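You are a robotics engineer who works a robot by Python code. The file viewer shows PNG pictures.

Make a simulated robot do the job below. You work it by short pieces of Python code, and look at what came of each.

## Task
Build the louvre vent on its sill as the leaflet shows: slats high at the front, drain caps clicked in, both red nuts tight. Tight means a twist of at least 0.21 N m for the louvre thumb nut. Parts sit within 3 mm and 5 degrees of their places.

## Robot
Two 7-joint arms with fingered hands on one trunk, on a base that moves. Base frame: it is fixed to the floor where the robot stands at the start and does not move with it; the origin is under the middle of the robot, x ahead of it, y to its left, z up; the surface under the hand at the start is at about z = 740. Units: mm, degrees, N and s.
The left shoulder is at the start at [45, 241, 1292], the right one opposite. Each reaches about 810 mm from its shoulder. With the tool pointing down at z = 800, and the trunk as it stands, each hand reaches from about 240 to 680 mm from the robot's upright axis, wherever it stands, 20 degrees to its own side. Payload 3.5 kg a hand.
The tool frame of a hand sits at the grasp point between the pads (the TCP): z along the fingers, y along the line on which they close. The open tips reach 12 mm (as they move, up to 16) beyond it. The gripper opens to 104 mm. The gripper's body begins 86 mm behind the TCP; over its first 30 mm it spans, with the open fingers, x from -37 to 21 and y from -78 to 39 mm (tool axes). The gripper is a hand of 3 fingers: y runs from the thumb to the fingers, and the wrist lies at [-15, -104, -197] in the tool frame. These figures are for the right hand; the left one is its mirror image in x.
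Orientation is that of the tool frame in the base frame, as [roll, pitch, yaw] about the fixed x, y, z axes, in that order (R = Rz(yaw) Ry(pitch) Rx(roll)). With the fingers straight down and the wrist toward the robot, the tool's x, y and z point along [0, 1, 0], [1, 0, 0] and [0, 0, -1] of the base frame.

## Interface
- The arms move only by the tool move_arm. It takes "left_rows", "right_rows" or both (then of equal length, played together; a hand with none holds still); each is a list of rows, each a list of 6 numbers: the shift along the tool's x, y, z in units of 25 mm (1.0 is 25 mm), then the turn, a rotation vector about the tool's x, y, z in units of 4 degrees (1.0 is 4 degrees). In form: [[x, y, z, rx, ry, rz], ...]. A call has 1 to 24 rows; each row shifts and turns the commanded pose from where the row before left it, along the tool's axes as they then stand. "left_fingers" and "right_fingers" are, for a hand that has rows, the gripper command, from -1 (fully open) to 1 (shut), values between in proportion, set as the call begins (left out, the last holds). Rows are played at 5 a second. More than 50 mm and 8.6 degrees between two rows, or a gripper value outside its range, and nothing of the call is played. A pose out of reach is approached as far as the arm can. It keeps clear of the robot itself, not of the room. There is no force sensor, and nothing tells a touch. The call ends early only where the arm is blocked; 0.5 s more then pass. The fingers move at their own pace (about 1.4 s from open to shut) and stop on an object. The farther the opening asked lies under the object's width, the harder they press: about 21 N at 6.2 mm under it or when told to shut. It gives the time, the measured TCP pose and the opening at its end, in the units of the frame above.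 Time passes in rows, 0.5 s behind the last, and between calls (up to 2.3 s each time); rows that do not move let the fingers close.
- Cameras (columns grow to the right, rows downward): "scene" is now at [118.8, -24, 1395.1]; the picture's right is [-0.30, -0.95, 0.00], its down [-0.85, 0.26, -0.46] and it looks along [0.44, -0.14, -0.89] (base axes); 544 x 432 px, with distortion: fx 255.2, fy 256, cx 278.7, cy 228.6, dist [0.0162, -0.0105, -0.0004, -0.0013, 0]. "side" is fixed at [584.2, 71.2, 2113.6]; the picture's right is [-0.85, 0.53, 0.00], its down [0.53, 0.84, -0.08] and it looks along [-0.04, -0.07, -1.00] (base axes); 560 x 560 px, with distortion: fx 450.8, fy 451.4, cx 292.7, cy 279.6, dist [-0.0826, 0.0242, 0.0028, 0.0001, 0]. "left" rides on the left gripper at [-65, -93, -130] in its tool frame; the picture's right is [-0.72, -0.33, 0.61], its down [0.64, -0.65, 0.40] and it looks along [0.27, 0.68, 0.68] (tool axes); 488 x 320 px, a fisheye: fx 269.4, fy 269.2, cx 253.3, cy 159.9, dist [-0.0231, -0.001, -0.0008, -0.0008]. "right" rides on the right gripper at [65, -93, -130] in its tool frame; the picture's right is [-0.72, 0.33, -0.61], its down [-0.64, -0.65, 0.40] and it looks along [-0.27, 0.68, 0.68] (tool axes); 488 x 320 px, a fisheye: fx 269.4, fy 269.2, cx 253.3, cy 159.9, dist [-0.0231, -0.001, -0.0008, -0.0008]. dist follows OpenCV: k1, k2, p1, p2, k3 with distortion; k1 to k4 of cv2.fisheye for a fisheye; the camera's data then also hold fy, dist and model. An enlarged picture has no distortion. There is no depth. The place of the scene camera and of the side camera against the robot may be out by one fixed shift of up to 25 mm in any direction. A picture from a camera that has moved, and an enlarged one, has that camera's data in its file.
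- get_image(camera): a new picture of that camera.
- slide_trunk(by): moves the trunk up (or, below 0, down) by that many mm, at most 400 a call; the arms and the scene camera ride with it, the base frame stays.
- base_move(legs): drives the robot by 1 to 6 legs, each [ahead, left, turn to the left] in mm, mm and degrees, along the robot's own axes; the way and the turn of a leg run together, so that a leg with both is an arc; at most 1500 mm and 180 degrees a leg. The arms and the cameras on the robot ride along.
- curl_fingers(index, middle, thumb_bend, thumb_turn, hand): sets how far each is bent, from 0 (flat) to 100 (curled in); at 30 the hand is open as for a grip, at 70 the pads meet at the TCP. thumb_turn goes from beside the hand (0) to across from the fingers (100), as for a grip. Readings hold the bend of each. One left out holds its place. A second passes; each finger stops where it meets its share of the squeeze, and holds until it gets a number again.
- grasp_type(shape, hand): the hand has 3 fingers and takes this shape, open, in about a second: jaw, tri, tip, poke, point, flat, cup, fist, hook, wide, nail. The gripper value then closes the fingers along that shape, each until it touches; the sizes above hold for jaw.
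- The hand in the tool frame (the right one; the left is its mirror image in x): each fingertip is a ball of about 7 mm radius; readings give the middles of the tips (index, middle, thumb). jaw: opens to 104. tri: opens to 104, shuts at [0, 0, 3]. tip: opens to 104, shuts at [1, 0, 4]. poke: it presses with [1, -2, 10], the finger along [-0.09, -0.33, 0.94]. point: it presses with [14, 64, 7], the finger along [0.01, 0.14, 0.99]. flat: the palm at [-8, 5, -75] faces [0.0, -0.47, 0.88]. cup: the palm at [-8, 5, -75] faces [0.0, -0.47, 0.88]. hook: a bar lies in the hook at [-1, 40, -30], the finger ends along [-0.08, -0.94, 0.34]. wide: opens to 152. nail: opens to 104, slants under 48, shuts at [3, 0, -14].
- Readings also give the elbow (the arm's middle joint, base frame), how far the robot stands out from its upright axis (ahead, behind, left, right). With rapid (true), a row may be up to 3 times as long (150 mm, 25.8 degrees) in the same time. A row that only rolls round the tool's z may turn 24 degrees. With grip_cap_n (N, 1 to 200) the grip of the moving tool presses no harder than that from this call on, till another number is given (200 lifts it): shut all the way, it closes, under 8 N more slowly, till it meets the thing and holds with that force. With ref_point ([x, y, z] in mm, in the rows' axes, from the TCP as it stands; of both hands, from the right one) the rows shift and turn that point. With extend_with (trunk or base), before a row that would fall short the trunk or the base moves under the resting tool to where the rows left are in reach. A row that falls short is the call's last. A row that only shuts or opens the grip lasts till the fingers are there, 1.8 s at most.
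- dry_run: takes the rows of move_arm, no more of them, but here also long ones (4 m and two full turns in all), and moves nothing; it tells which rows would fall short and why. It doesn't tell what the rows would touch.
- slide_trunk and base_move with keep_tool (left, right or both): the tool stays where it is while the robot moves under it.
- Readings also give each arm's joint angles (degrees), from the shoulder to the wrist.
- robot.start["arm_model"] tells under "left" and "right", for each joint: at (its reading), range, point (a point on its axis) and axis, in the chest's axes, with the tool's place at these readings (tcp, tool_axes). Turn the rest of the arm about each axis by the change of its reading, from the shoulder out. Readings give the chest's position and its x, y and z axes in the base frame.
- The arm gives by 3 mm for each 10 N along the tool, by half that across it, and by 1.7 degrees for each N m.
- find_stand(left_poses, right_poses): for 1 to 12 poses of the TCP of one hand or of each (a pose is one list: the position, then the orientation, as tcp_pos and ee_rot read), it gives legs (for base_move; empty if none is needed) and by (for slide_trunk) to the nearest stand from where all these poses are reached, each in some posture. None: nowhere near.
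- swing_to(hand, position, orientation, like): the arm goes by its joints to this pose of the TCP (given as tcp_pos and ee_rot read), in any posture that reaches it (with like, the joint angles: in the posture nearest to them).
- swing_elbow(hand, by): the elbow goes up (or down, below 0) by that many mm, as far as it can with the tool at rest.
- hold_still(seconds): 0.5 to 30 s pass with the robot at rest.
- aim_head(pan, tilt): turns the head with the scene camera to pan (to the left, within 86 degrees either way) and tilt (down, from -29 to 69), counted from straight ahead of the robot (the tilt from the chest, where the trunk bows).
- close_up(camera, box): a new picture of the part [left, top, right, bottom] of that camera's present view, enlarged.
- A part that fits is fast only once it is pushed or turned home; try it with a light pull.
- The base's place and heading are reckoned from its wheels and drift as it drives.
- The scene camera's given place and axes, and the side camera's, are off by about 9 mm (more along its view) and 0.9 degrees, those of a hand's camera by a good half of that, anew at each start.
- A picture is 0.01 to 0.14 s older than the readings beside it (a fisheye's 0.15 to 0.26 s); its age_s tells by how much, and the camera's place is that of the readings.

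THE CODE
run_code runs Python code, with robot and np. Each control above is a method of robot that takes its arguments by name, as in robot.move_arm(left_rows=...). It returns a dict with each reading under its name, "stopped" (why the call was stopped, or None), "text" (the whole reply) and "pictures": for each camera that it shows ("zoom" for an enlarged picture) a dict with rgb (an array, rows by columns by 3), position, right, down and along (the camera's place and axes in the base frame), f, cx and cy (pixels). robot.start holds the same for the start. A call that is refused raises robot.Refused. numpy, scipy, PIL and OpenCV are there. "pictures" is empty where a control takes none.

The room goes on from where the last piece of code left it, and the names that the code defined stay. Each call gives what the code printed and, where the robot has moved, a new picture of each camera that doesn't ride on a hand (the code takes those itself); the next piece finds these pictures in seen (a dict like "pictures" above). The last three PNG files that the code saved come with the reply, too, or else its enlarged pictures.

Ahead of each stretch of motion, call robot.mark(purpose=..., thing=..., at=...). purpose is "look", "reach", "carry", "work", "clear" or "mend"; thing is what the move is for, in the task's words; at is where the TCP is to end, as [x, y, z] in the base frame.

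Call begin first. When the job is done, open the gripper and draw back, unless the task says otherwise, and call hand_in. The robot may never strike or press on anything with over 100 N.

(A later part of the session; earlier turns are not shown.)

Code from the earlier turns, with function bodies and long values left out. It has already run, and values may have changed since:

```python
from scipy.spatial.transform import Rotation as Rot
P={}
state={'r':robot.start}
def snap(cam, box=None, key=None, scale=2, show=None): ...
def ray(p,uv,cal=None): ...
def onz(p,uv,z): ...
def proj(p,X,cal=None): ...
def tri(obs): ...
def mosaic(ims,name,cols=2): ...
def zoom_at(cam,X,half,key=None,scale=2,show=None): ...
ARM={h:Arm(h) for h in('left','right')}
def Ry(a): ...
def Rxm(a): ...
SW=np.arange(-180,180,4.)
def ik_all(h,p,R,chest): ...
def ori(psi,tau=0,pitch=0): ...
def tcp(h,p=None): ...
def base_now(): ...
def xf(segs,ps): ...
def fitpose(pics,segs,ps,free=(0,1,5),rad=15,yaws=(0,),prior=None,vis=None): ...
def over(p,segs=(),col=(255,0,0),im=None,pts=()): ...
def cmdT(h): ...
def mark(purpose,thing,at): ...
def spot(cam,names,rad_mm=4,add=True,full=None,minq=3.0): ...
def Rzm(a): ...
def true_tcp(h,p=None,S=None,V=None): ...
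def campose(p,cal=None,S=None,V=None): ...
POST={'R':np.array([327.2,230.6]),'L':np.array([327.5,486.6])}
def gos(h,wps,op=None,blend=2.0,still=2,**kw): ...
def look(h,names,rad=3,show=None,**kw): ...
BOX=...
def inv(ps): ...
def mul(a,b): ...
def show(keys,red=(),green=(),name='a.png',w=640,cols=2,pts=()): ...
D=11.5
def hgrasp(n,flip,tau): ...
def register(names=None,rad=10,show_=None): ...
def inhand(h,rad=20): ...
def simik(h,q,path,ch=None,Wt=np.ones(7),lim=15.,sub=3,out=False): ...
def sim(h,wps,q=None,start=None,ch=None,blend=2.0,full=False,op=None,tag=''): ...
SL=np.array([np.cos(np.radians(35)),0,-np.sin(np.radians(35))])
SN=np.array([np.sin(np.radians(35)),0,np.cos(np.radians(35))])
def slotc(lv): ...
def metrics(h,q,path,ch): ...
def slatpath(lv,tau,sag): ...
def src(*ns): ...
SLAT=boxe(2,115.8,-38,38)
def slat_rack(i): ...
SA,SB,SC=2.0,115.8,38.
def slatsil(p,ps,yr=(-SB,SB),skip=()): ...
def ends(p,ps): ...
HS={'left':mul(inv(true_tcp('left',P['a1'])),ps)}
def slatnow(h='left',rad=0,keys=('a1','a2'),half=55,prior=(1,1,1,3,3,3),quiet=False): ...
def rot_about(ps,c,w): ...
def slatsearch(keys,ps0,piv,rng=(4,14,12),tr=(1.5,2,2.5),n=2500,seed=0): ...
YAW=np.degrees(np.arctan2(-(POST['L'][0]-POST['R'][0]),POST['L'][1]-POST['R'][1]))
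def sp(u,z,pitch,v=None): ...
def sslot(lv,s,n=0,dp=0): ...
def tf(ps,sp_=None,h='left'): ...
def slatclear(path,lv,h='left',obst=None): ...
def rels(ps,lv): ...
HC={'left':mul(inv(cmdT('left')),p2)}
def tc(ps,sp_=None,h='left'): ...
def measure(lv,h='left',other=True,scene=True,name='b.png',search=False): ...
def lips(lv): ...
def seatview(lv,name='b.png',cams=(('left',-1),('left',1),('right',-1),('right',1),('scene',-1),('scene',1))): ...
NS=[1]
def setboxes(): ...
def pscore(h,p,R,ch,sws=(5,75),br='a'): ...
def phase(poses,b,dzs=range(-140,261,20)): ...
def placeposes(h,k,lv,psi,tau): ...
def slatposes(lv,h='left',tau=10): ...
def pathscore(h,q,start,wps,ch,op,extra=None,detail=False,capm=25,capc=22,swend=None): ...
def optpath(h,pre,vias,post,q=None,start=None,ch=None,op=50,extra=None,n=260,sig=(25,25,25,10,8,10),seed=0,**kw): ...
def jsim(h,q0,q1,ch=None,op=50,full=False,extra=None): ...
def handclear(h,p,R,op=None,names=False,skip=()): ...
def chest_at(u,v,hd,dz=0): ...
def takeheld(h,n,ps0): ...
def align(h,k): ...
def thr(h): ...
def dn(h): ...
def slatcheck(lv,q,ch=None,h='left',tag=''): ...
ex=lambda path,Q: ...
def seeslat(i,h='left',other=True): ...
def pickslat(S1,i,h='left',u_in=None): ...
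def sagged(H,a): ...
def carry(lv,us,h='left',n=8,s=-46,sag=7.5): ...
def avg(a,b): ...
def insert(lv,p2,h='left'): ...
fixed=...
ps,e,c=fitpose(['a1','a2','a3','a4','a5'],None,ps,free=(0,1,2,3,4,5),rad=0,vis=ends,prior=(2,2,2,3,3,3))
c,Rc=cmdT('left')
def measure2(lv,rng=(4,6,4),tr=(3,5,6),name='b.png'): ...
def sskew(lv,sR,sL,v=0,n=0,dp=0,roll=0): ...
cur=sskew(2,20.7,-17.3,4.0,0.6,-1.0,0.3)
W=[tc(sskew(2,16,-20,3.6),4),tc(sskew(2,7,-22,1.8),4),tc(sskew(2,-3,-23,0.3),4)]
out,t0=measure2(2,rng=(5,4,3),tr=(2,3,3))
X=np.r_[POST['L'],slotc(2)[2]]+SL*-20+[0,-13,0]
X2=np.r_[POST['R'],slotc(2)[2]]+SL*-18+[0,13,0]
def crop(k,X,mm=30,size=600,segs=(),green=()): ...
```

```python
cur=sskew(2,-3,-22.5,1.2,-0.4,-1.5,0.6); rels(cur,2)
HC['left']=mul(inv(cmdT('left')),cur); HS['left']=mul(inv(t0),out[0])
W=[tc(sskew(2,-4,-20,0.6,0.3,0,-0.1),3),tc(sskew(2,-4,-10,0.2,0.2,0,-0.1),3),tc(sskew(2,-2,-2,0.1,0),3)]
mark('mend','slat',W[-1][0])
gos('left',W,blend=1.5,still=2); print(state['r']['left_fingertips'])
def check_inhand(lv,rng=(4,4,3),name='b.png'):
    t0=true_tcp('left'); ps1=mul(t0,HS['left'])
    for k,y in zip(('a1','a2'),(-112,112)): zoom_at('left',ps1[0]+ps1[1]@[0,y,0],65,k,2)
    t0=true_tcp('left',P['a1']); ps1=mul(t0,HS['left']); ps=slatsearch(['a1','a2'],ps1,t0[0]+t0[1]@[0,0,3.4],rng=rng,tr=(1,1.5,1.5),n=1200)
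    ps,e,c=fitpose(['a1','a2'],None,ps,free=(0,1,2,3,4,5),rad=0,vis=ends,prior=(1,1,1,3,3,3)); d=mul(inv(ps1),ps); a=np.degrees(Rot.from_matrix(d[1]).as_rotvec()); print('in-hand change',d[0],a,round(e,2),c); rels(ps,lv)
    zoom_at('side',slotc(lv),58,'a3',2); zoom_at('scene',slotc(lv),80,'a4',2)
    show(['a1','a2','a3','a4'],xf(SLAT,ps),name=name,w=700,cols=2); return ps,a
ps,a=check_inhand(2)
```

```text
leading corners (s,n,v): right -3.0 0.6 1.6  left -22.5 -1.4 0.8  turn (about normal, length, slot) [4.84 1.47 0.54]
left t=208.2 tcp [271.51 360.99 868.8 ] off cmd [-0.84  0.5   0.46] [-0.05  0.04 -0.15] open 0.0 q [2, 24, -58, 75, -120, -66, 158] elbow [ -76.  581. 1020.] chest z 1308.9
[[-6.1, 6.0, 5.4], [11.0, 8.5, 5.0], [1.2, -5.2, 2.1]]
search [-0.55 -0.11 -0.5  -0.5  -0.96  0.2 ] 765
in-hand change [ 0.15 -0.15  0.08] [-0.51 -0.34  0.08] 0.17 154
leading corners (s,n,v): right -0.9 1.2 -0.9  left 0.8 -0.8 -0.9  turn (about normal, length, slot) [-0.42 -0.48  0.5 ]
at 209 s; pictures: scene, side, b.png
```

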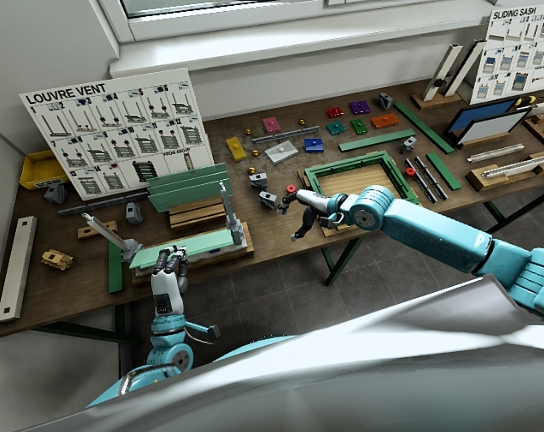

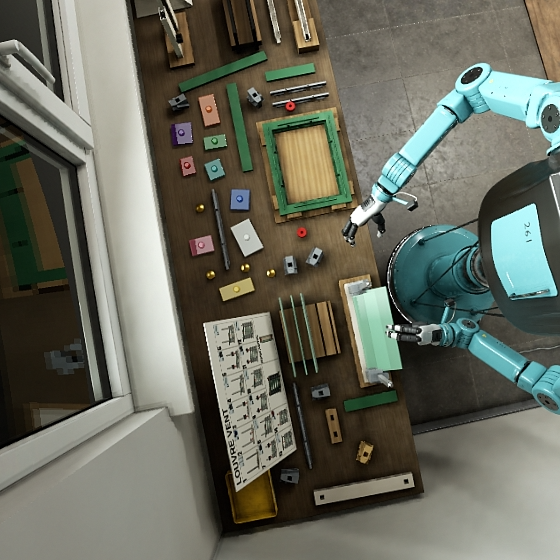

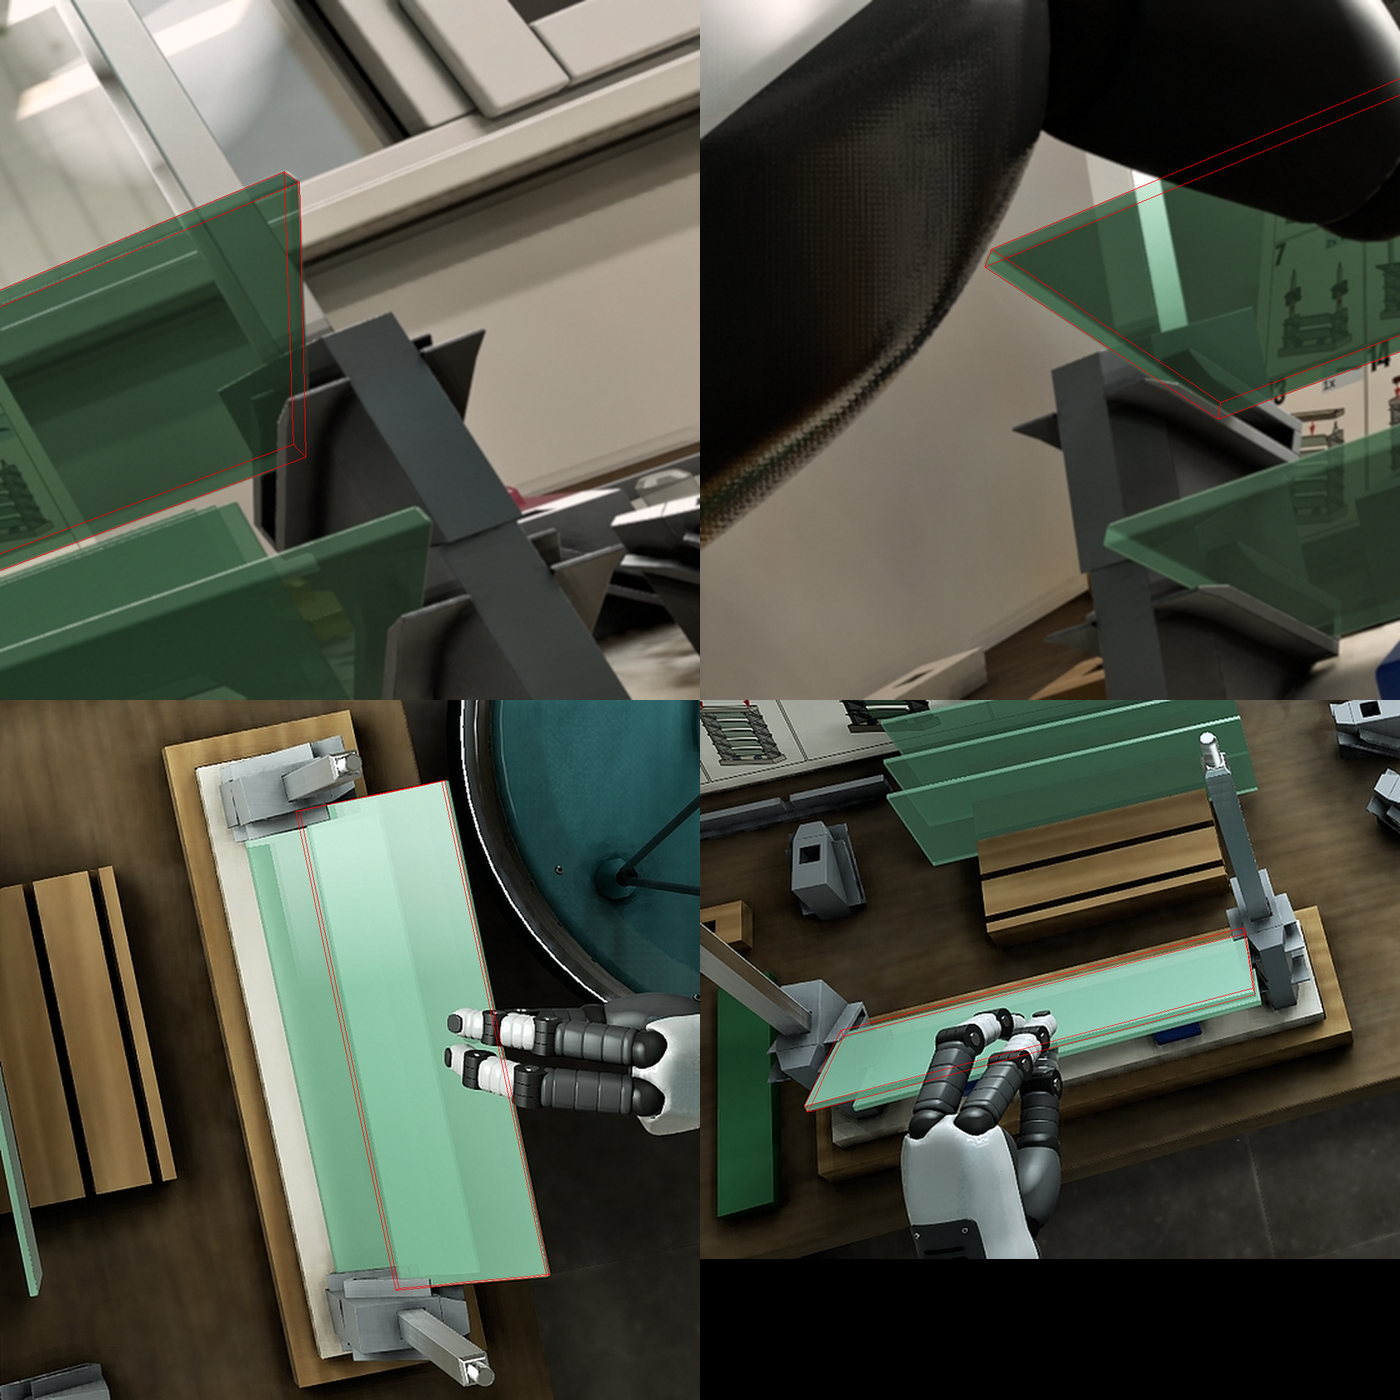

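```python
def offs(h='left'): d=tcp(h)[0]-cmdT(h)[0]; return np.array([d@SL,d@SN,d[1]])
mark('work','slat',tc(sslot(2,24))[0])
gos('left',[tc(sskew(2,12,12,0.1),5)],blend=1.5,still=1); print(offs())
ps,a=check_inhand(2)
if abs(a[0])<1.6 and offs()[0]>-3:
    gos('left',[tc(sskew(2,21,21,0.1),5),tc(sskew(2,26,26,0.1),3)],blend=1.5,still=1); print(offs()); ps,a=check_inhand(2)
```

```text
left t=210.1 tcp [283.94 359.44 860.7 ] off cmd [ 0.12 -1.05  0.39] [-0.05  0.04 -0.15] open 0.0 q [4, 22, -59, 70, -121, -66, 160] elbow [ -65.  574. 1020.] chest z 1308.9
[-0.13  0.39 -1.05]
search [-0.79  0.12 -0.56 -1.01  4.63 -0.95] 736
in-hand change [-3.22  1.62  0.68] [-1.32  4.57 -1.68] 0.13 140
leading corners (s,n,v): right 10.8 -9.2 -0.9  left 15.9 -4.2 -1.0  turn (about normal, length, slot) [-1.19  4.43 -1.29]
left t=211.7 tcp [293.96 360.62 854.1 ] off cmd [-1.33  0.13  1.82] [-0.08 -0.05 -0.13] open 0.0 q [6, 20, -59, 66, -121, -67, 162] elbow [ -51.  566. 1018.] chest z 1308.9
[-2.13  0.73  0.13]
search [ 0.26  0.73  1.2   0.19 -2.96 -0.11] 742
in-hand change [1.43 0.46 0.58] [ 0.09 -3.02 -0.26] 0.09 138
leading corners (s,n,v): right 25.7 4.6 -0.6  left 25.0 3.9 -0.6  turn (about normal, length, slot) [ 0.2  -3.24  0.16]
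at 212 s; pictures: scene, side, b.png
```

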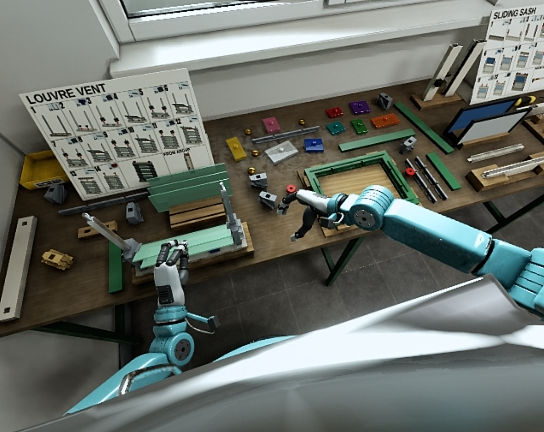

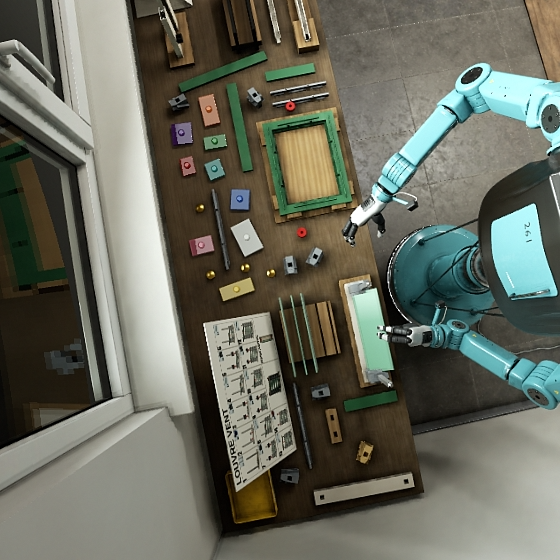

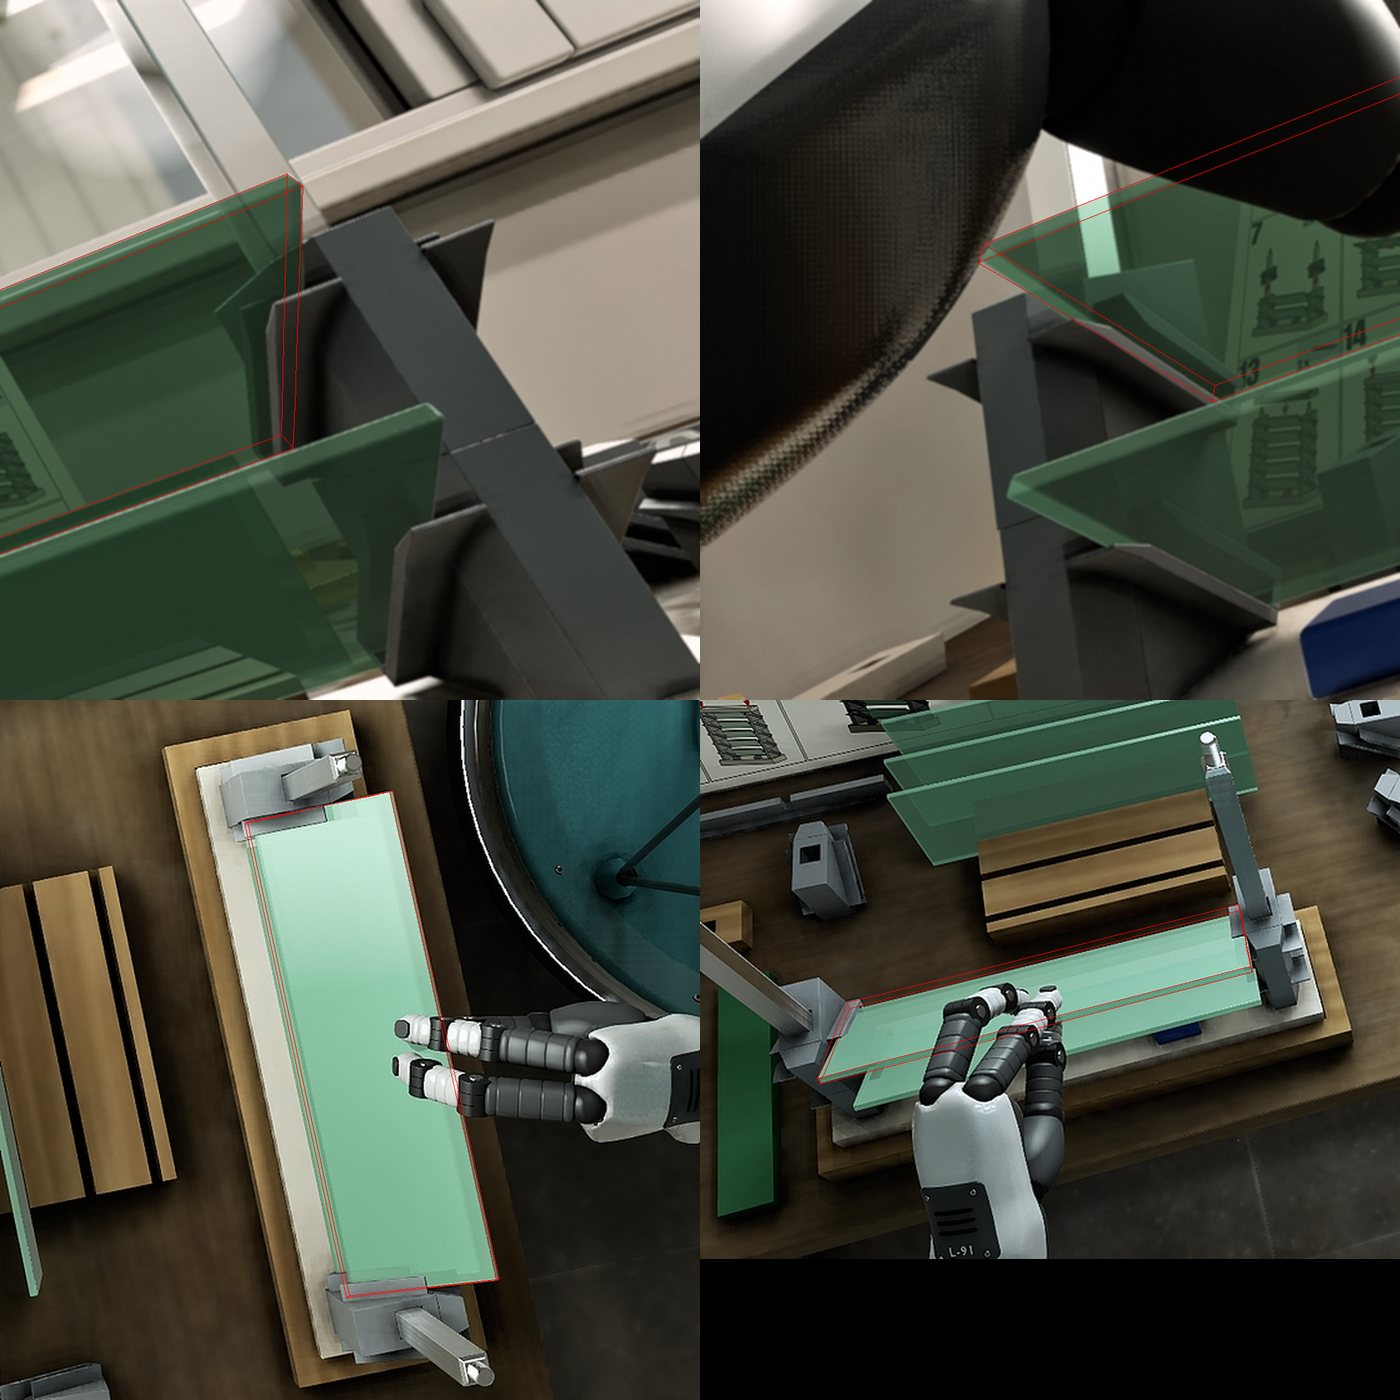

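```python
NS[0]=2; setboxes()
def pscore2(h,p,R,ch,sws=(-10,95)): return max((pscore(h,p,R,ch,sws,br),br) for br in 'ab')
def scan(poses,us,vs,hds,dzs,top=8,brs=None):
    res=[]
    for u in us:
        for v in vs:
            for hd in hds:
                for dz in dzs:
                    ch=chest_at(u,v,hd,dz); sc=[]
                    for x in poses:
                        sc.append(pscore2(*x[:3],ch) if brs is None else (pscore(*x[:3],ch,(-10,95),brs[x[0]]),brs[x[0]]))
                        if sc[-1][0]<0: break
                    res.append((min(s[0] for s in sc),u,v,hd,dz,[(round(s[0]),s[1]) for s in sc]))
    res.sort(key=lambda r:-r[0])
    for r in res[:top]: print(round(r[0]),r[1:])
    return res
print('left H5 N / right H6 B')
r1=scan([('left',*hgrasp('H5',0,30)),('right',*hgrasp('H6',1,30))],(-20,30,80),(-500,-400,-300,-200),(-45,-30,-15,0,15),(-200,-130,-60))
print('left H6 B / right H5 N')
r2=scan([('left',*hgrasp('H6',1,-30)),('right',*hgrasp('H5',0,-30))],(-20,30,80),(-600,-500,-400,-300,-200),(-60,-45,-30,-15,0,15),(-200,-130,-60))
zoom_at('side',(620,-440,780),110,'sd',2,'a.png'); snap('side',None,'sd0',2,'b.png')
```

```text
left H5 N / right H6 B
33 (80, -300, 0, -200, [(33, 'a'), (45, 'a')])
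32 (80, -200, -15, -200, [(38, 'a'), (32, 'a')])
32 (80, -500, 15, -200, [(40, 'a'), (32, 'a')])
31 (30, -500, 15, -200, [(32, 'a'), (31, 'a')])
30 (80, -500, 15, -130, [(34, 'a'), (30, 'a')])
29 (80, -400, 0, -200, [(50, 'a'), (29, 'a')])
27 (30, -300, 0, -200, [(27, 'a'), (38, 'a')])
27 (80, -300, 0, -130, [(27, 'a'), (39, 'a')])
left H6 B / right H5 N
6 (80, -300, -45, -200, [(13, 'b'), (6, 'a')])
5 (80, -200, -60, -200, [(12, 'b'), (5, 'a')])
4 (80, -400, -30, -130, [(11, 'b'), (4, 'a')])
3 (80, -400, -30, -200, [(14, 'b'), (3, 'a')])
0 (30, -300, -45, -200, [(14, 'b'), (0, 'a')])
-1 (30, -400, -30, -200, [(14, 'b'), (-1, 'a')])
-3 (80, -500, -15, -200, [(17, 'b'), (-3, 'a')])
-6 (80, -300, -60, -130, [(17, 'b'), (-6, 'a')])
at 212 s; pictures: a.png, b.png
```

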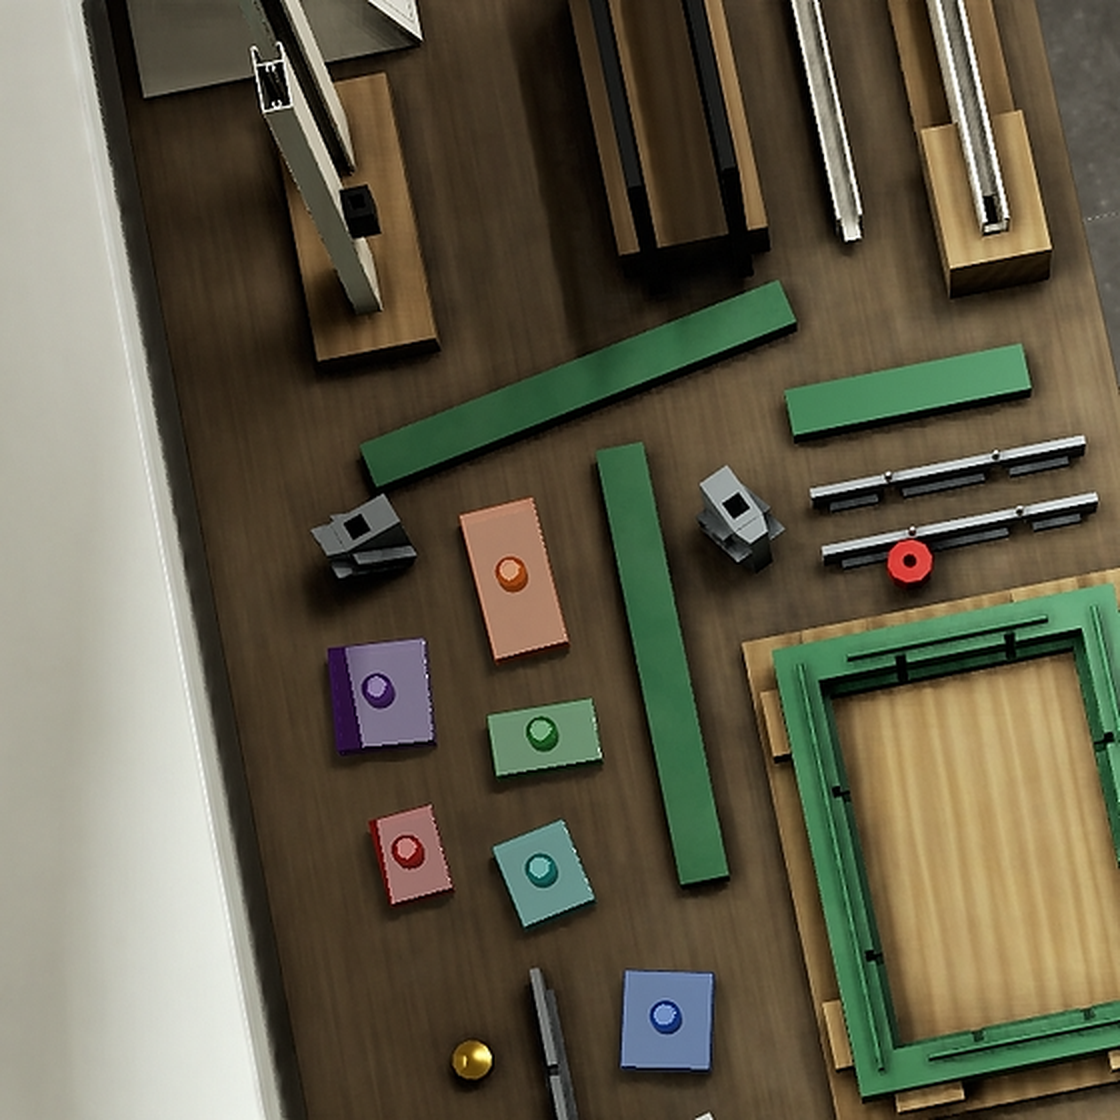

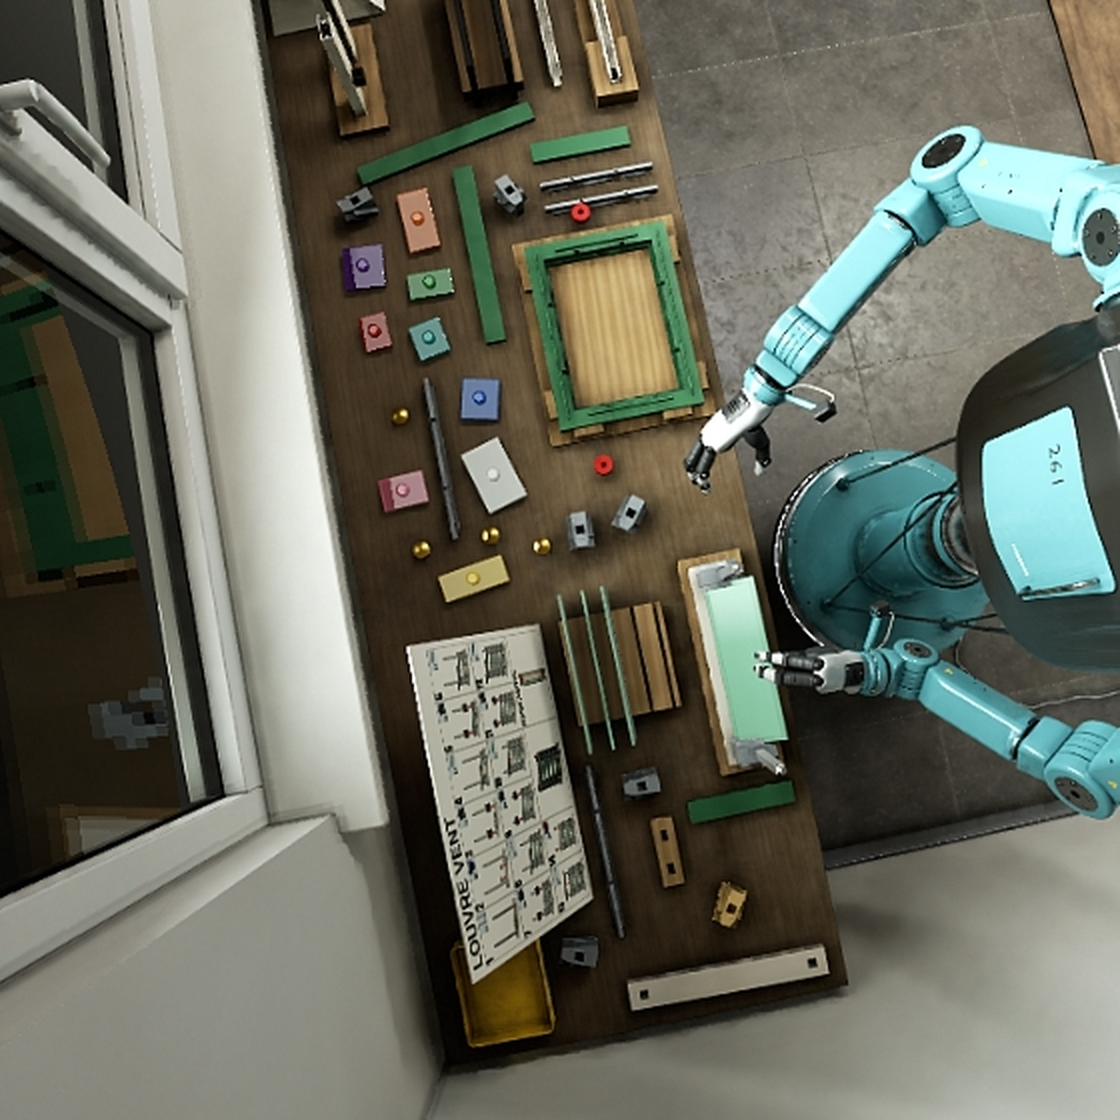

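```python
print(ARM['left'].rng.tolist())
def pp(h,k,lv,psi,tau): return [(h,np.r_[POST[k],1053],ori(psi,tau)),(h,np.r_[POST[k],769.4+42*lv-D],ori(psi,tau))]
for h,k in (('right','R'),('left','L')):
    for tau in (28,-28):
        for br in 'ab':
            print(h,k,tau,br,end=': '); scan(pp(h,k,3,180,tau),(-170,-130,-90,-50),(150,200,250),(-15,0,15),(0,70,140,210),top=1,brs={h:br})
p=snap('scene',None,'sc',2,'a.png')
```

```text
[[-66.0, 170.0], [-23.0, 147.0], [-147.0, 147.0], [2.0, 144.0], [-164.0, 164.0], [-115.0, 115.0], [-172.0, 172.0]]
right R 28 a: 39 (-50, 150, 15, 0, [(39, 'a'), (41, 'a')])
right R 28 b: 44 (-50, 200, 15, 70, [(44, 'b'), (47, 'b')])
right R -28 a: -2 (-50, 250, 15, 0, [(-2, 'a')])
right R -28 b: -2 (-50, 250, 15, 0, [(-2, 'b')])
left L 28 a: 6 (-50, 250, -15, 140, [(6, 'a'), (20, 'a')])
left L 28 b: 6 (-50, 250, -15, 140, [(6, 'b'), (20, 'b')])
left L -28 a: 14 (-50, 250, -15, 0, [(22, 'a'), (14, 'a')])
left L -28 b: 30 (-50, 250, -15, 140, [(30, 'b'), (34, 'b')])
at 212 s; pictures: a.png
```

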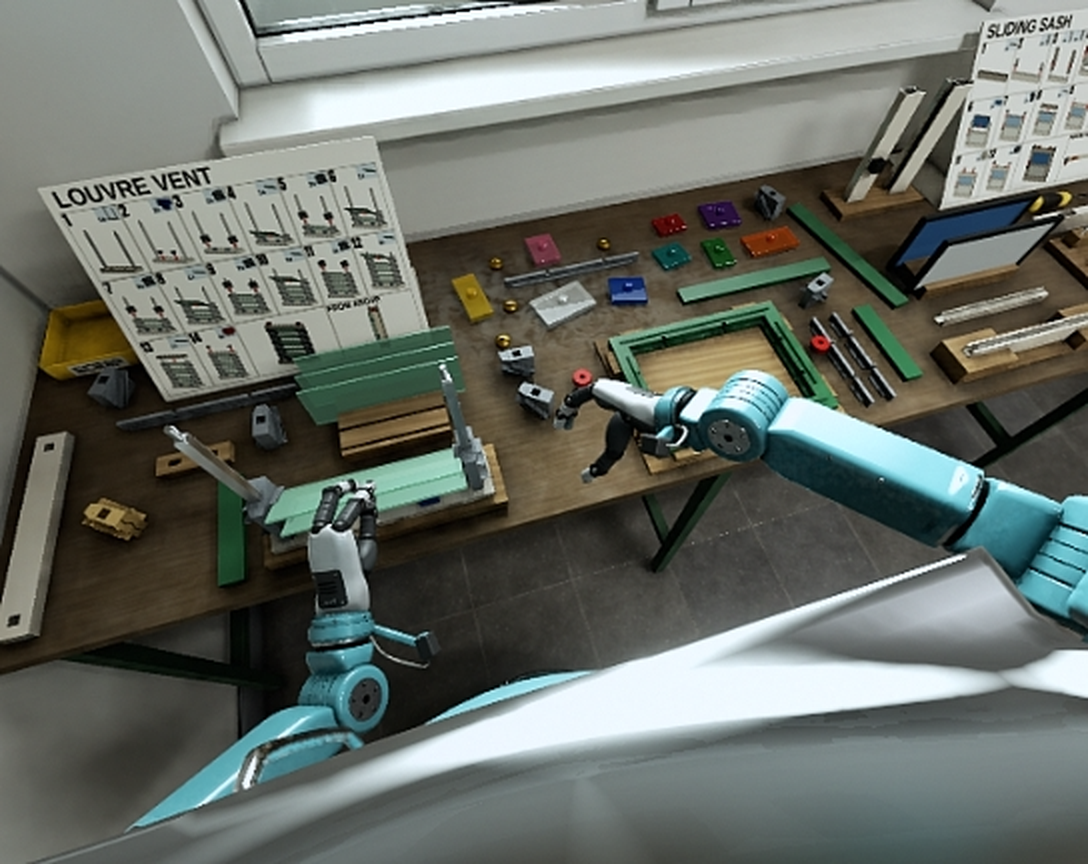

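```python
for uv in ((655,570),(975,470),(278,686)): print(onz('sc',uv,0).round())
spot('scene',['Ht'],add=False); spot('side',['Ht','H5','H6'],add=False)
zoom_at('scene',(300,-300,200),120,'z1',2,'a.png')
zoom_at('scene',(800,-400,900),100,'z2',2,'b.png')
zoom_at('side',(0,240,1100),150,'z3',2,'c.png')
print(state['r']['stands out'])
```

```text
[ 285. -178.    0.]
[  292. -1264.     0.]
[285. 849.   0.]
scene {'Ht': ([0.1, -1.0], np.float64(13.4), 'ok')}
side {'Ht': ([0.6, -1.0], np.float64(10.2), 'ok'), 'H5': ([-0.0, 0.1], np.float64(23.9), 'ok'), 'H6': ([-0.0, 0.4], np.float64(24.0), 'ok')}
[480.0, 240.0, 401.0, 506.0]
at 212 s; pictures: a.png, b.png, c.png
```

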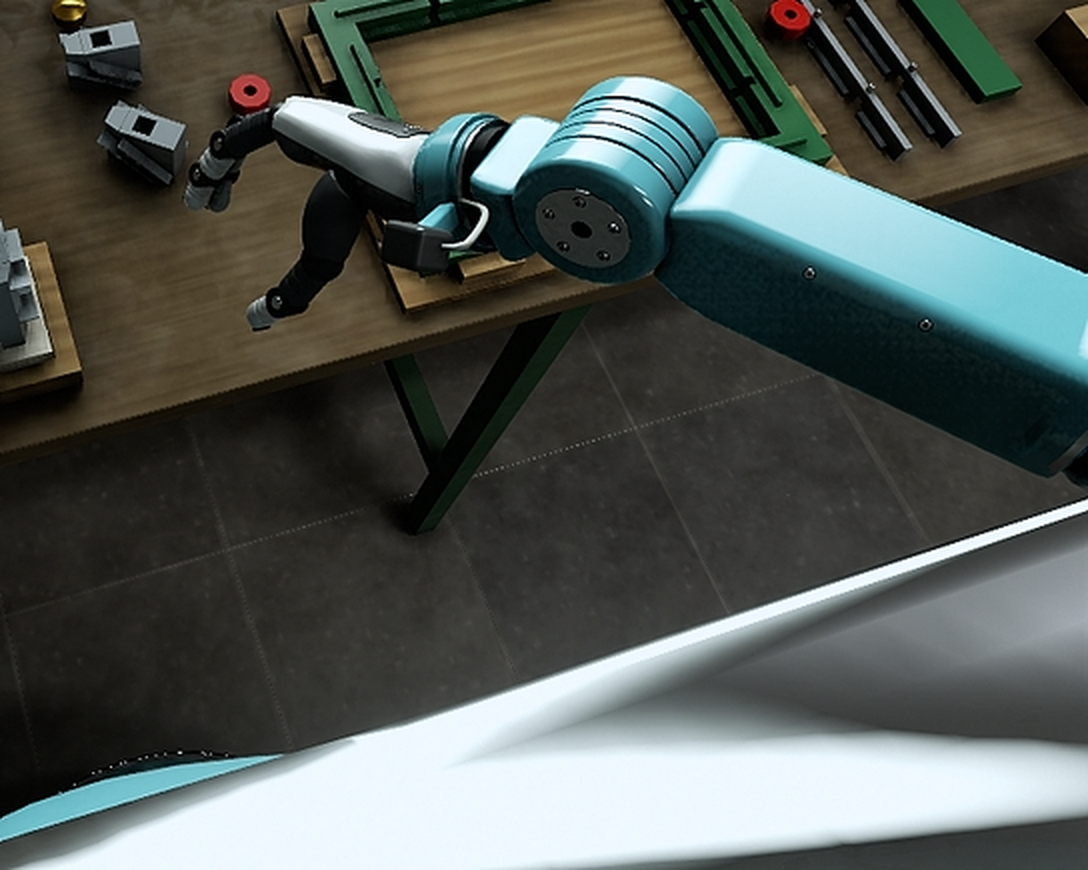

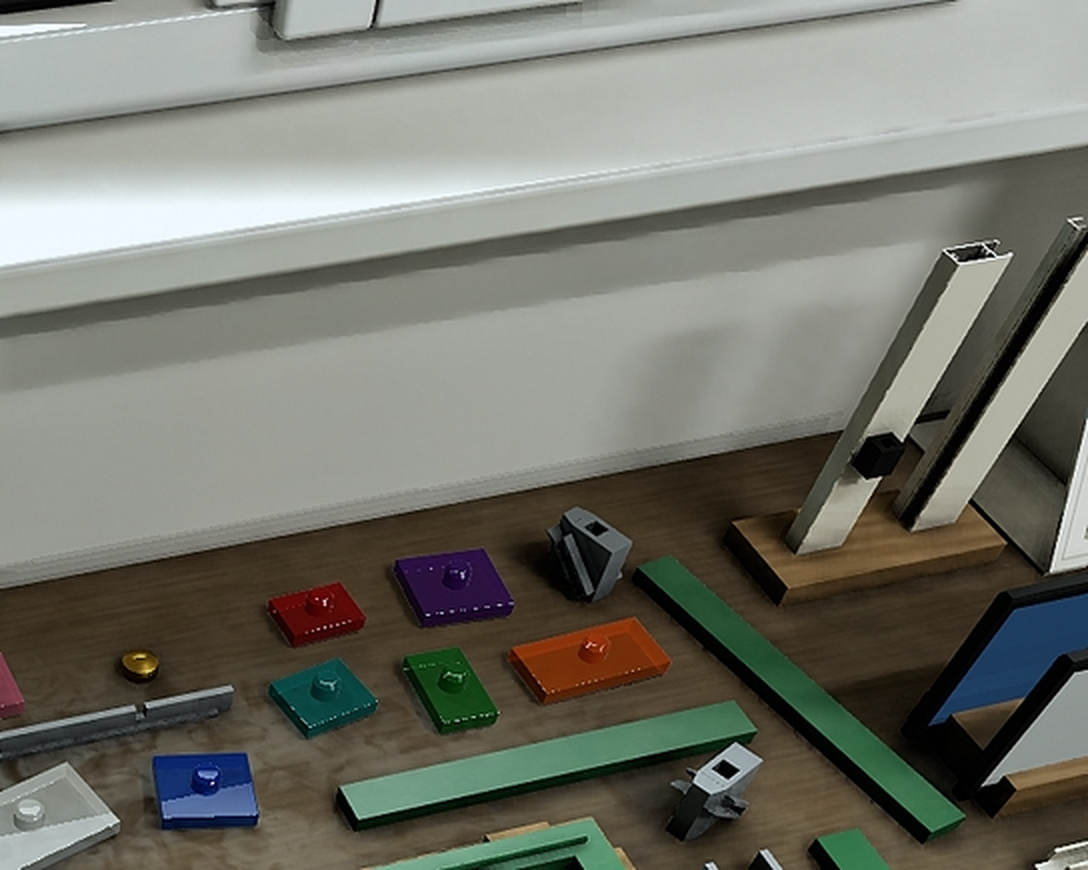

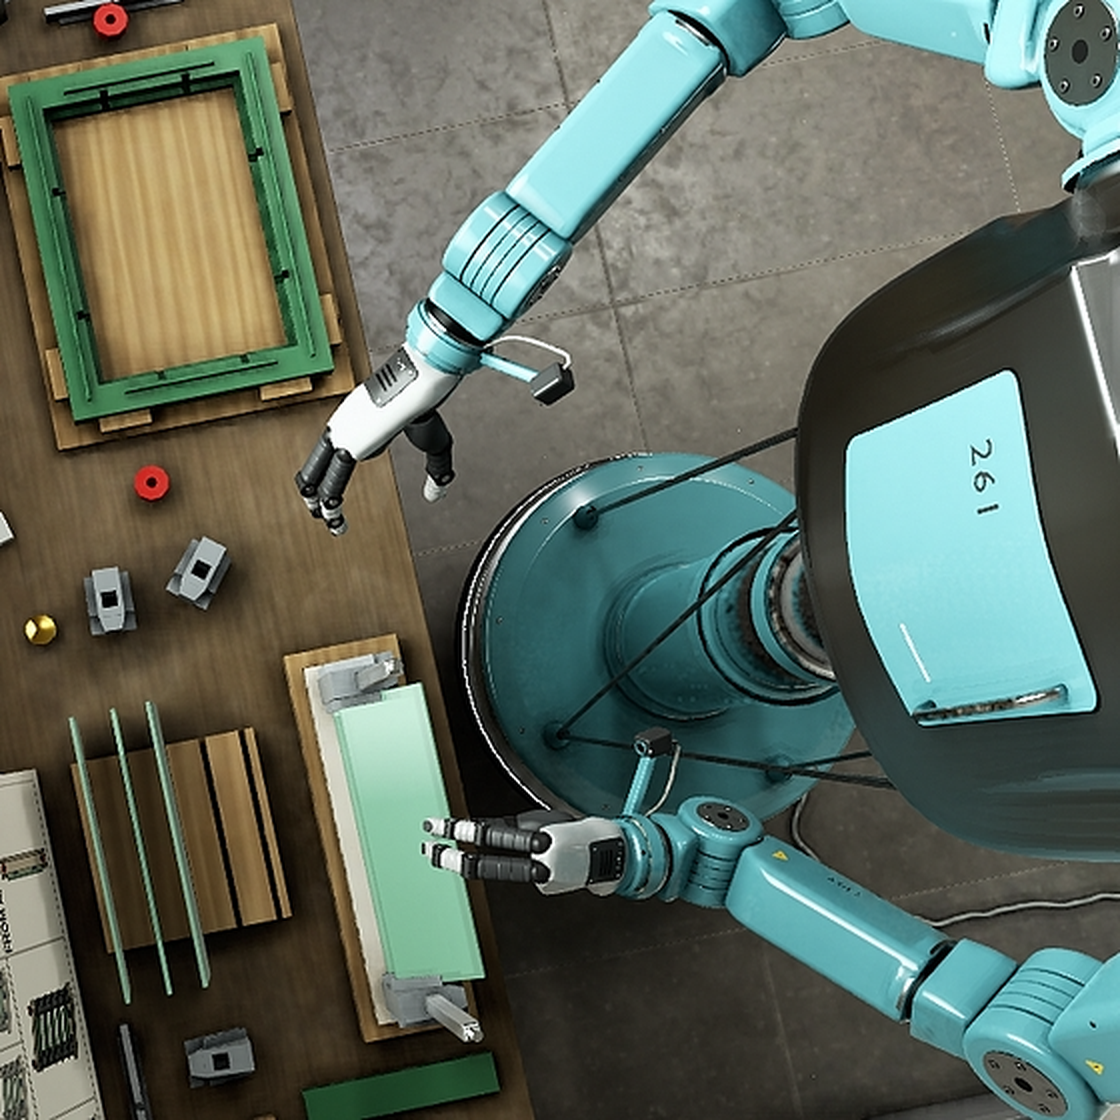

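```python
def line_uz(obs):
    A=[];b=[]
    for k,uv in obs:
        c,d=ray(k,uv); d=d[0]; n=np.array([d[2],-d[0]]); n/=np.linalg.norm(n); A.append(n); b.append(n@[c[0],c[2]])
    return np.linalg.lstsq(np.array(A),np.array(b),rcond=None)[0]
print('window sill top front edge (u,z)',line_uz([('sd0',(292,215)),('sd0',(372,700)),('z2',(0,268)),('z2',(1000,118))]))
print('lower edge at that u',[ (lambda c,d:(c+d[0]*(800-c[0])/d[0][0]).round())(*ray('z2',uv)) for uv in ((0,318),(1000,158))])
print('chest front',onz('z3',(815,600),1250).round(),onz('z3',(815,600),1150).round(),'cable foot',onz('z3',(557,737),150).round(),onz('z3',(587,517),150).round())
print('sash post',tri({'z2':(975,252),'sd':(270,75)}), 'panel',onz('z2',(905,750),745).round(),onz('z2',(965,800),745).round())
for tL,tR in ((28,28),(35,28),(28,35)):
    print(tL,tR); scan([('left',*hgrasp('H5',0,tL)),('right',*hgrasp('H6',1,tR))],(0,20,40),(-450,-400,-350,-300,-250),(-10,0,10),(-220,-180,-140),top=4,brs={'left':'a','right':'a'})
```

```text
window sill top front edge (u,z) [809.34 987.38]
lower edge at that u [array([800., -25., 967.]), array([ 800., -704.,  967.])]
chest front [ 140.  251. 1250.] [  96.  248. 1150.] cable foot [  4. 322. 150.] [-92.  65. 150.]
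sash post (array([ 725.93, -642.76,  955.36]), array([0.93, 0.93])) panel [ 524. -597.  745.] [ 472. -608.  745.]
28 28
36 (40, -450, 10, -220, [(38, 'a'), (36, 'a')])
34 (40, -350, 0, -220, [(39, 'a'), (34, 'a')])
33 (20, -450, 10, -220, [(35, 'a'), (33, 'a')])
32 (40, -450, 10, -180, [(35, 'a'), (32, 'a')])
35 28
36 (40, -450, 10, -220, [(36, 'a'), (36, 'a')])
34 (40, -350, 0, -220, [(38, 'a'), (34, 'a')])
32 (20, -450, 10, -220, [(32, 'a'), (33, 'a')])
32 (40, -450, 10, -180, [(32, 'a'), (32, 'a')])
28 35
32 (40, -450, 10, -220, [(38, 'a'), (32, 'a')])
32 (40, -350, 0, -220, [(39, 'a'), (32, 'a')])
30 (40, -400, 10, -220, [(30, 'a'), (36, 'a')])
30 (40, -300, 0, -220, [(30, 'a'), (40, 'a')])
at 212 s; pictures: none, as the robot has not moved
```

```python
for uv,u in (((1000,592),524),((1060,660),472)):
    c,d=ray('z2',uv); print((c+d[0]*(u-c[0])/d[0][0]).round())
BOX.update(winsill=((800,-1500,950),(1000,700,990)),backwall=((850,-1500,700),(1000,893,1500)),panels=((465,-900,739),(535,-590,870)),sash=((700,-780,739),(745,-630,960)),frame=((255,-350,739),(535,-20,778)),leaflet=((598,300,739),(760,720,1010)))
BOX['slats']=((490,211,739),(562,446,821))
FS=(20,-320,0); chF=chest_at(*FS,-200)
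for h,n,fl,tau in (('left','H5',0,28),('right','H6',1,28)):
    p,R=hgrasp(n,fl,tau); s=ik_all(h,p,R,chF); state['skip']=[n]; print(h,s['L'],handclear(h,p,R,66,True))
    for sw in (0,20,40,60,80): i=np.argmin(abs(SW-sw)); print('  ',sw,s['qa'][i].round(),round(s['ma'][i]),s['el'][i].round())
state['skip']=[]
PS=(-80,200,0)
for dz in (0,70):
  ch=chest_at(*PS,dz)
  for h,k,psi in (('right','R',180),('left','L',0)):
    for z in (1053,884):
        s=ik_all(h,np.r_[POST[k],z],ori(psi,28),ch); print(dz,h,z,round(s['L']))
        for sw in (10,40,70): i=np.argmin(abs(SW-sw)); print('  ',sw,s['qa'][i].round(),s['qb'][i].round(),s['el'][i].round())
```

```text
[ 524. -578.  873.]
[ 472. -592.  861.]
left 518.7071305130738 {'frame': 28}
   0 [ 49. -23. -10.  66.  32. -95. -30.] 0 [ 309. -200.  885.]
   20 [ 53. -13. -26.  66.  49. -88. -22.] 10 [ 328. -158.  884.]
   40 [ 58.  -4. -42.  66.  65. -78. -16.] 19 [ 351. -120.  897.]
   60 [ 67.   3. -59.  66.  81. -67. -12.] 26 [374. -91. 924.]
   80 [ 76.   6. -77.  66.  97. -56. -12.] 29 [395. -74. 962.]
right 545.7016176373596 {}
   0 [ 61. -15.  -3.  52. -27. -61. -14.] 8 [ 358. -483.  919.]
   20 [ 63.  -6. -21.  52. -13. -65.  -4.] 17 [ 368. -518.  921.]
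   40 [ 67.   1. -39.  52.   0. -66.   6.] 24 [ 380. -548.  934.]
   60 [ 74.   7. -57.  52.  14. -65.  16.] 30 [ 392. -572.  957.]
   80 [ 81.  10. -77.  52.  27. -61.  25.] 33 [ 404. -586.  988.]
0 right 1053 506
   10 [  51.  -17.  -15.   71.   55. -135. -131.] [  51.  -17.  -15.   71. -125.  135.   49.] [ 196.   54. 1118.]
   40 [  60.   -1.  -41.   71.   86. -117. -123.] [ 60.  -1. -41.  71. -94. 117.  57.] [ 227.  -16. 1140.]
   70 [  72.    8.  -65.   71.  108. -101. -125.] [ 72.   8. -65.  71. -72. 101.  55.] [ 251.  -58. 1190.]
0 right 884 551
   10 [  44.  -15.  -17.   49.   40. -115. -157.] [  44.  -15.  -17.   49. -140.  115.   23.] [ 173.   45. 1087.]
   40 [  50.   -4.  -46.   49.   72. -104. -149.] [  50.   -4.  -46.   49. -108.  104.   31.] [ 198.    1. 1101.]
   70 [  60.    2.  -71.   49.   97.  -92. -148.] [ 60.   2. -71.  49. -83.  92.  32.] [ 222.  -23. 1131.]
0 left 1053 307
   10 [  11.   23.   22.  128.   53. -100.   19.] [  11.   23.   22.  128. -127.  100. -161.] [  26.  566. 1023.]
   40 [  1.  49.  12. 128.  65. -74.  34.] [   1.   49.   12.  128. -115.   74. -146.] [ -16.  672. 1098.]
   70 [ -6.  73.   4. 128.  70. -50.  46.] [  -6.   73.    4.  128. -110.   50. -134.] [ -20.  730. 1202.]
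0 left 884 383
   10 [ -3.  13.  19. 109.  47. -74.  -4.] [  -3.   13.   19.  109. -133.   74.  176.] [-42. 519. 999.]
   40 [ -8.  38.   2. 109.  56. -53.  14.] [  -8.   38.    2.  109. -124.   53. -166.] [ -55.  626. 1053.]
   70 [ -3.  59. -20. 109.  58. -33.  33.] [  -3.   59.  -20.  109. -122.   33. -147.] [ -26.  695. 1128.]
70 right 1053 529
   10 [  47.  -15.  -16.   61.   48. -127. -144.] [  47.  -15.  -16.   61. -132.  127.   36.] [ 178.   47. 1177.]
   40 [  55.   -2.  -43.   61.   79. -112. -136.] [  55.   -2.  -43.   61. -101.  112.   44.] [ 206.  -11. 1196.]
   70 [  66.    6.  -68.   61.  103.  -98. -136.] [ 66.   6. -68.  61. -77.  98.  44.] [ 231.  -44. 1238.]
Traceback (most recent call last):
  File "code136", line 15, in <module>
    s=ik_all(h,np.r_[POST[k],z],ori(psi,28),ch); print(dz,h,z,round(s['L']))
                                                                    ~^^^^^
TypeError: 'NoneType' object is not subscriptable
at 212 s; pictures: none, as the robot has not moved
```

```python
def pl(h,k,lv,psi,tau,off): return [(h,np.r_[POST[k]+[0,off],1053],ori(psi,tau),(5,95)),(h,np.r_[POST[k],769.4+42*lv-D],ori(psi,tau),(5,95))]
PH={'L':pl('left','L',3,0,28,32),'R':pl('right','R',3,180,28,32),'slat':slatposes(3)}
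res=[]
for u in (-110,-90,-70,-50):
    for v in (130,160,190,220):
        for hd in (-10,0,10):
            T_={k:np.array([min(pscore(*x[:3],chest_at(u,v,hd,dz),*x[3:]) for x in xs) for dz in range(-20,141,20)]) for k,xs in PH.items()}
            a=np.minimum(T_['L'],T_['R']); al=np.minimum(a,T_['slat']); res.append((min(a.max(),T_['slat'].max()),u,v,hd,'LR',round(a.max()),a.argmax()*20-20,'slat',round(T_['slat'].max()),T_['slat'].argmax()*20-20,'all',round(al.max()),al.argmax()*20-20))
for r in sorted(res,key=lambda r:-r[0])[:10]: print(r[1:])
```

```text
(-70, 160, 10, 'LR', 31, np.int64(0), 'slat', 34, np.int64(20), 'all', 31, np.int64(20))
(-50, 160, 10, 'LR', 31, np.int64(40), 'slat', 33, np.int64(20), 'all', 31, np.int64(40))
(-90, 130, 10, 'LR', 32, np.int64(-20), 'slat', 31, np.int64(0), 'all', 29, np.int64(0))
(-90, 160, 10, 'LR', 33, np.int64(-20), 'slat', 30, np.int64(0), 'all', 30, np.int64(0))
(-90, 190, 10, 'LR', 30, np.int64(0), 'slat', 30, np.int64(0), 'all', 30, np.int64(0))
(-50, 130, 10, 'LR', 32, np.int64(0), 'slat', 29, np.int64(20), 'all', 29, np.int64(20))
(-70, 130, 10, 'LR', 34, np.int64(-20), 'slat', 29, np.int64(0), 'all', 29, np.int64(0))
(-70, 190, 10, 'LR', 29, np.int64(20), 'slat', 31, np.int64(20), 'all', 29, np.int64(20))
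(-50, 190, 10, 'LR', 27, np.int64(40), 'slat', 31, np.int64(40), 'all', 27, np.int64(40))
(-110, 130, 10, 'LR', 28, np.int64(-20), 'slat', 27, np.int64(-20), 'all', 27, np.int64(-20))
at 212 s; pictures: none, as the robot has not moved
```

```python
b0=base_now(); FS=(20,-320,0); PS=(-70,160,10); chF=chest_at(*FS,-200); chF0=chest_at(*FS,17); chP=chest_at(*PS,20)
def rel2T(p,R,b): return np.array([b[0],b[1],0])+Rzm(b[2])@np.array(p,float),Rzm(b[2])@R
def T2rel(p,R,b): return Rzm(b[2]).T@(np.array(p,float)-[b[0],b[1],0]),Rzm(b[2]).T@R
def fkT(h,q,ch): p,R,_,_=ARM[h].fk(q); return ch[1]@p+ch[0],ch[1]@R
def trunksim(h,q,b,d0,d1,keep=False):
    p,R=fkT(h,q,chest_at(*b,d0))
    for a in np.linspace(0,1,7)[1:]: q=simik(h,q,[(p+[0,0,0 if keep else (d1-d0)*a],R)],chest_at(*b,d0+(d1-d0)*a))
    return q
c,Rc=cmdT('left'); q0=sim('left',[(c-SL*55,Rc,20)],op=26)
TL_=rel2T((390,130,1062),ori(-50,22),b0); TR_=rel2T((450,-160,1062),ori(15,15),b0)
WL,qL=optpath('left',[],[(215,390,960,-15,5,25)],[TL_],q=q0,op=60,n=200)
WR=[TR_]; qR=sim('right',WR,op=66)
qL=trunksim('left',qL,FS,17,-200); qR=trunksim('right',qR,FS,17,-200); print(qL.round(),qR.round(),fkT('left',qL,chF)[0],fkT('right',qR,chF)[0])
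p6,R6=hgrasp('H6',1,28); p5,R5=hgrasp('H5',0,28); state['skip']=['H5','H6']
qR=sim('right',[(p6+[0,0,52],R6),(p6,R6)],q=qR,ch=chF,op=66)
qR=sim('right',[(p6+[0,0,60],R6),((480,-520,900),ori(30,20))],q=qR,ch=chF,op=50)
qL=sim('left',[(p5+[0,0,52],R5),(p5,R5)],q=qL,ch=chF,op=66)
state['skip']=[]
```

```text
left 5 rows; margin 11 (j7) min|q6| 66 err 0.0 {'louvre': -10} q [-2, 26, -58, 82, -120, -66, 154] elbow [ -93.  595. 1026.]
left score 6.0 {'m': 19, 'q6': 29, 'post': 150, 'torso': 61, 'wall': 69, 'hand': 34, 'err': 0, 'rows': 14, 'jump': 23} vias [[258, 424, 923, -12, 21, 12]] q [80, 59, -87, 116, 97, -46, 7] 199
 right 9 rows; margin 10 (j6) min|q6| 36 err 0.0 {} q [47, 32, -49, 127, 23, -105, 37] elbow [ 115. -140. 1129.]
[ 85.  65. -84. 130.  89. -46.  17.] [  55.   35.  -52.  139.   24. -112.   44.] [ 410.61 -192.03  846.28] [ 469.99 -482.16  846.23]
 right 10 rows; margin 4 (j6) min|q6| 65 err 0.0 {} q [73, 6, -56, 53, 13, -65, 15] elbow [ 391. -570.  955.]
 right 10 rows; margin 2 (j4) min|q6| 66 err 0.0 {} q [56, 42, -38, 142, 39, -107, 25] elbow [ 299. -751.  937.]
 left 9 rows; margin 16 (j4) min|q6| 46 err 0.0 {'armR': 27, 'frame': 28} q [80, 7, -83, 66, 103, -53, -13] elbow [400. -71. 975.]
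at 212 s; pictures: none, as the robot has not moved
```

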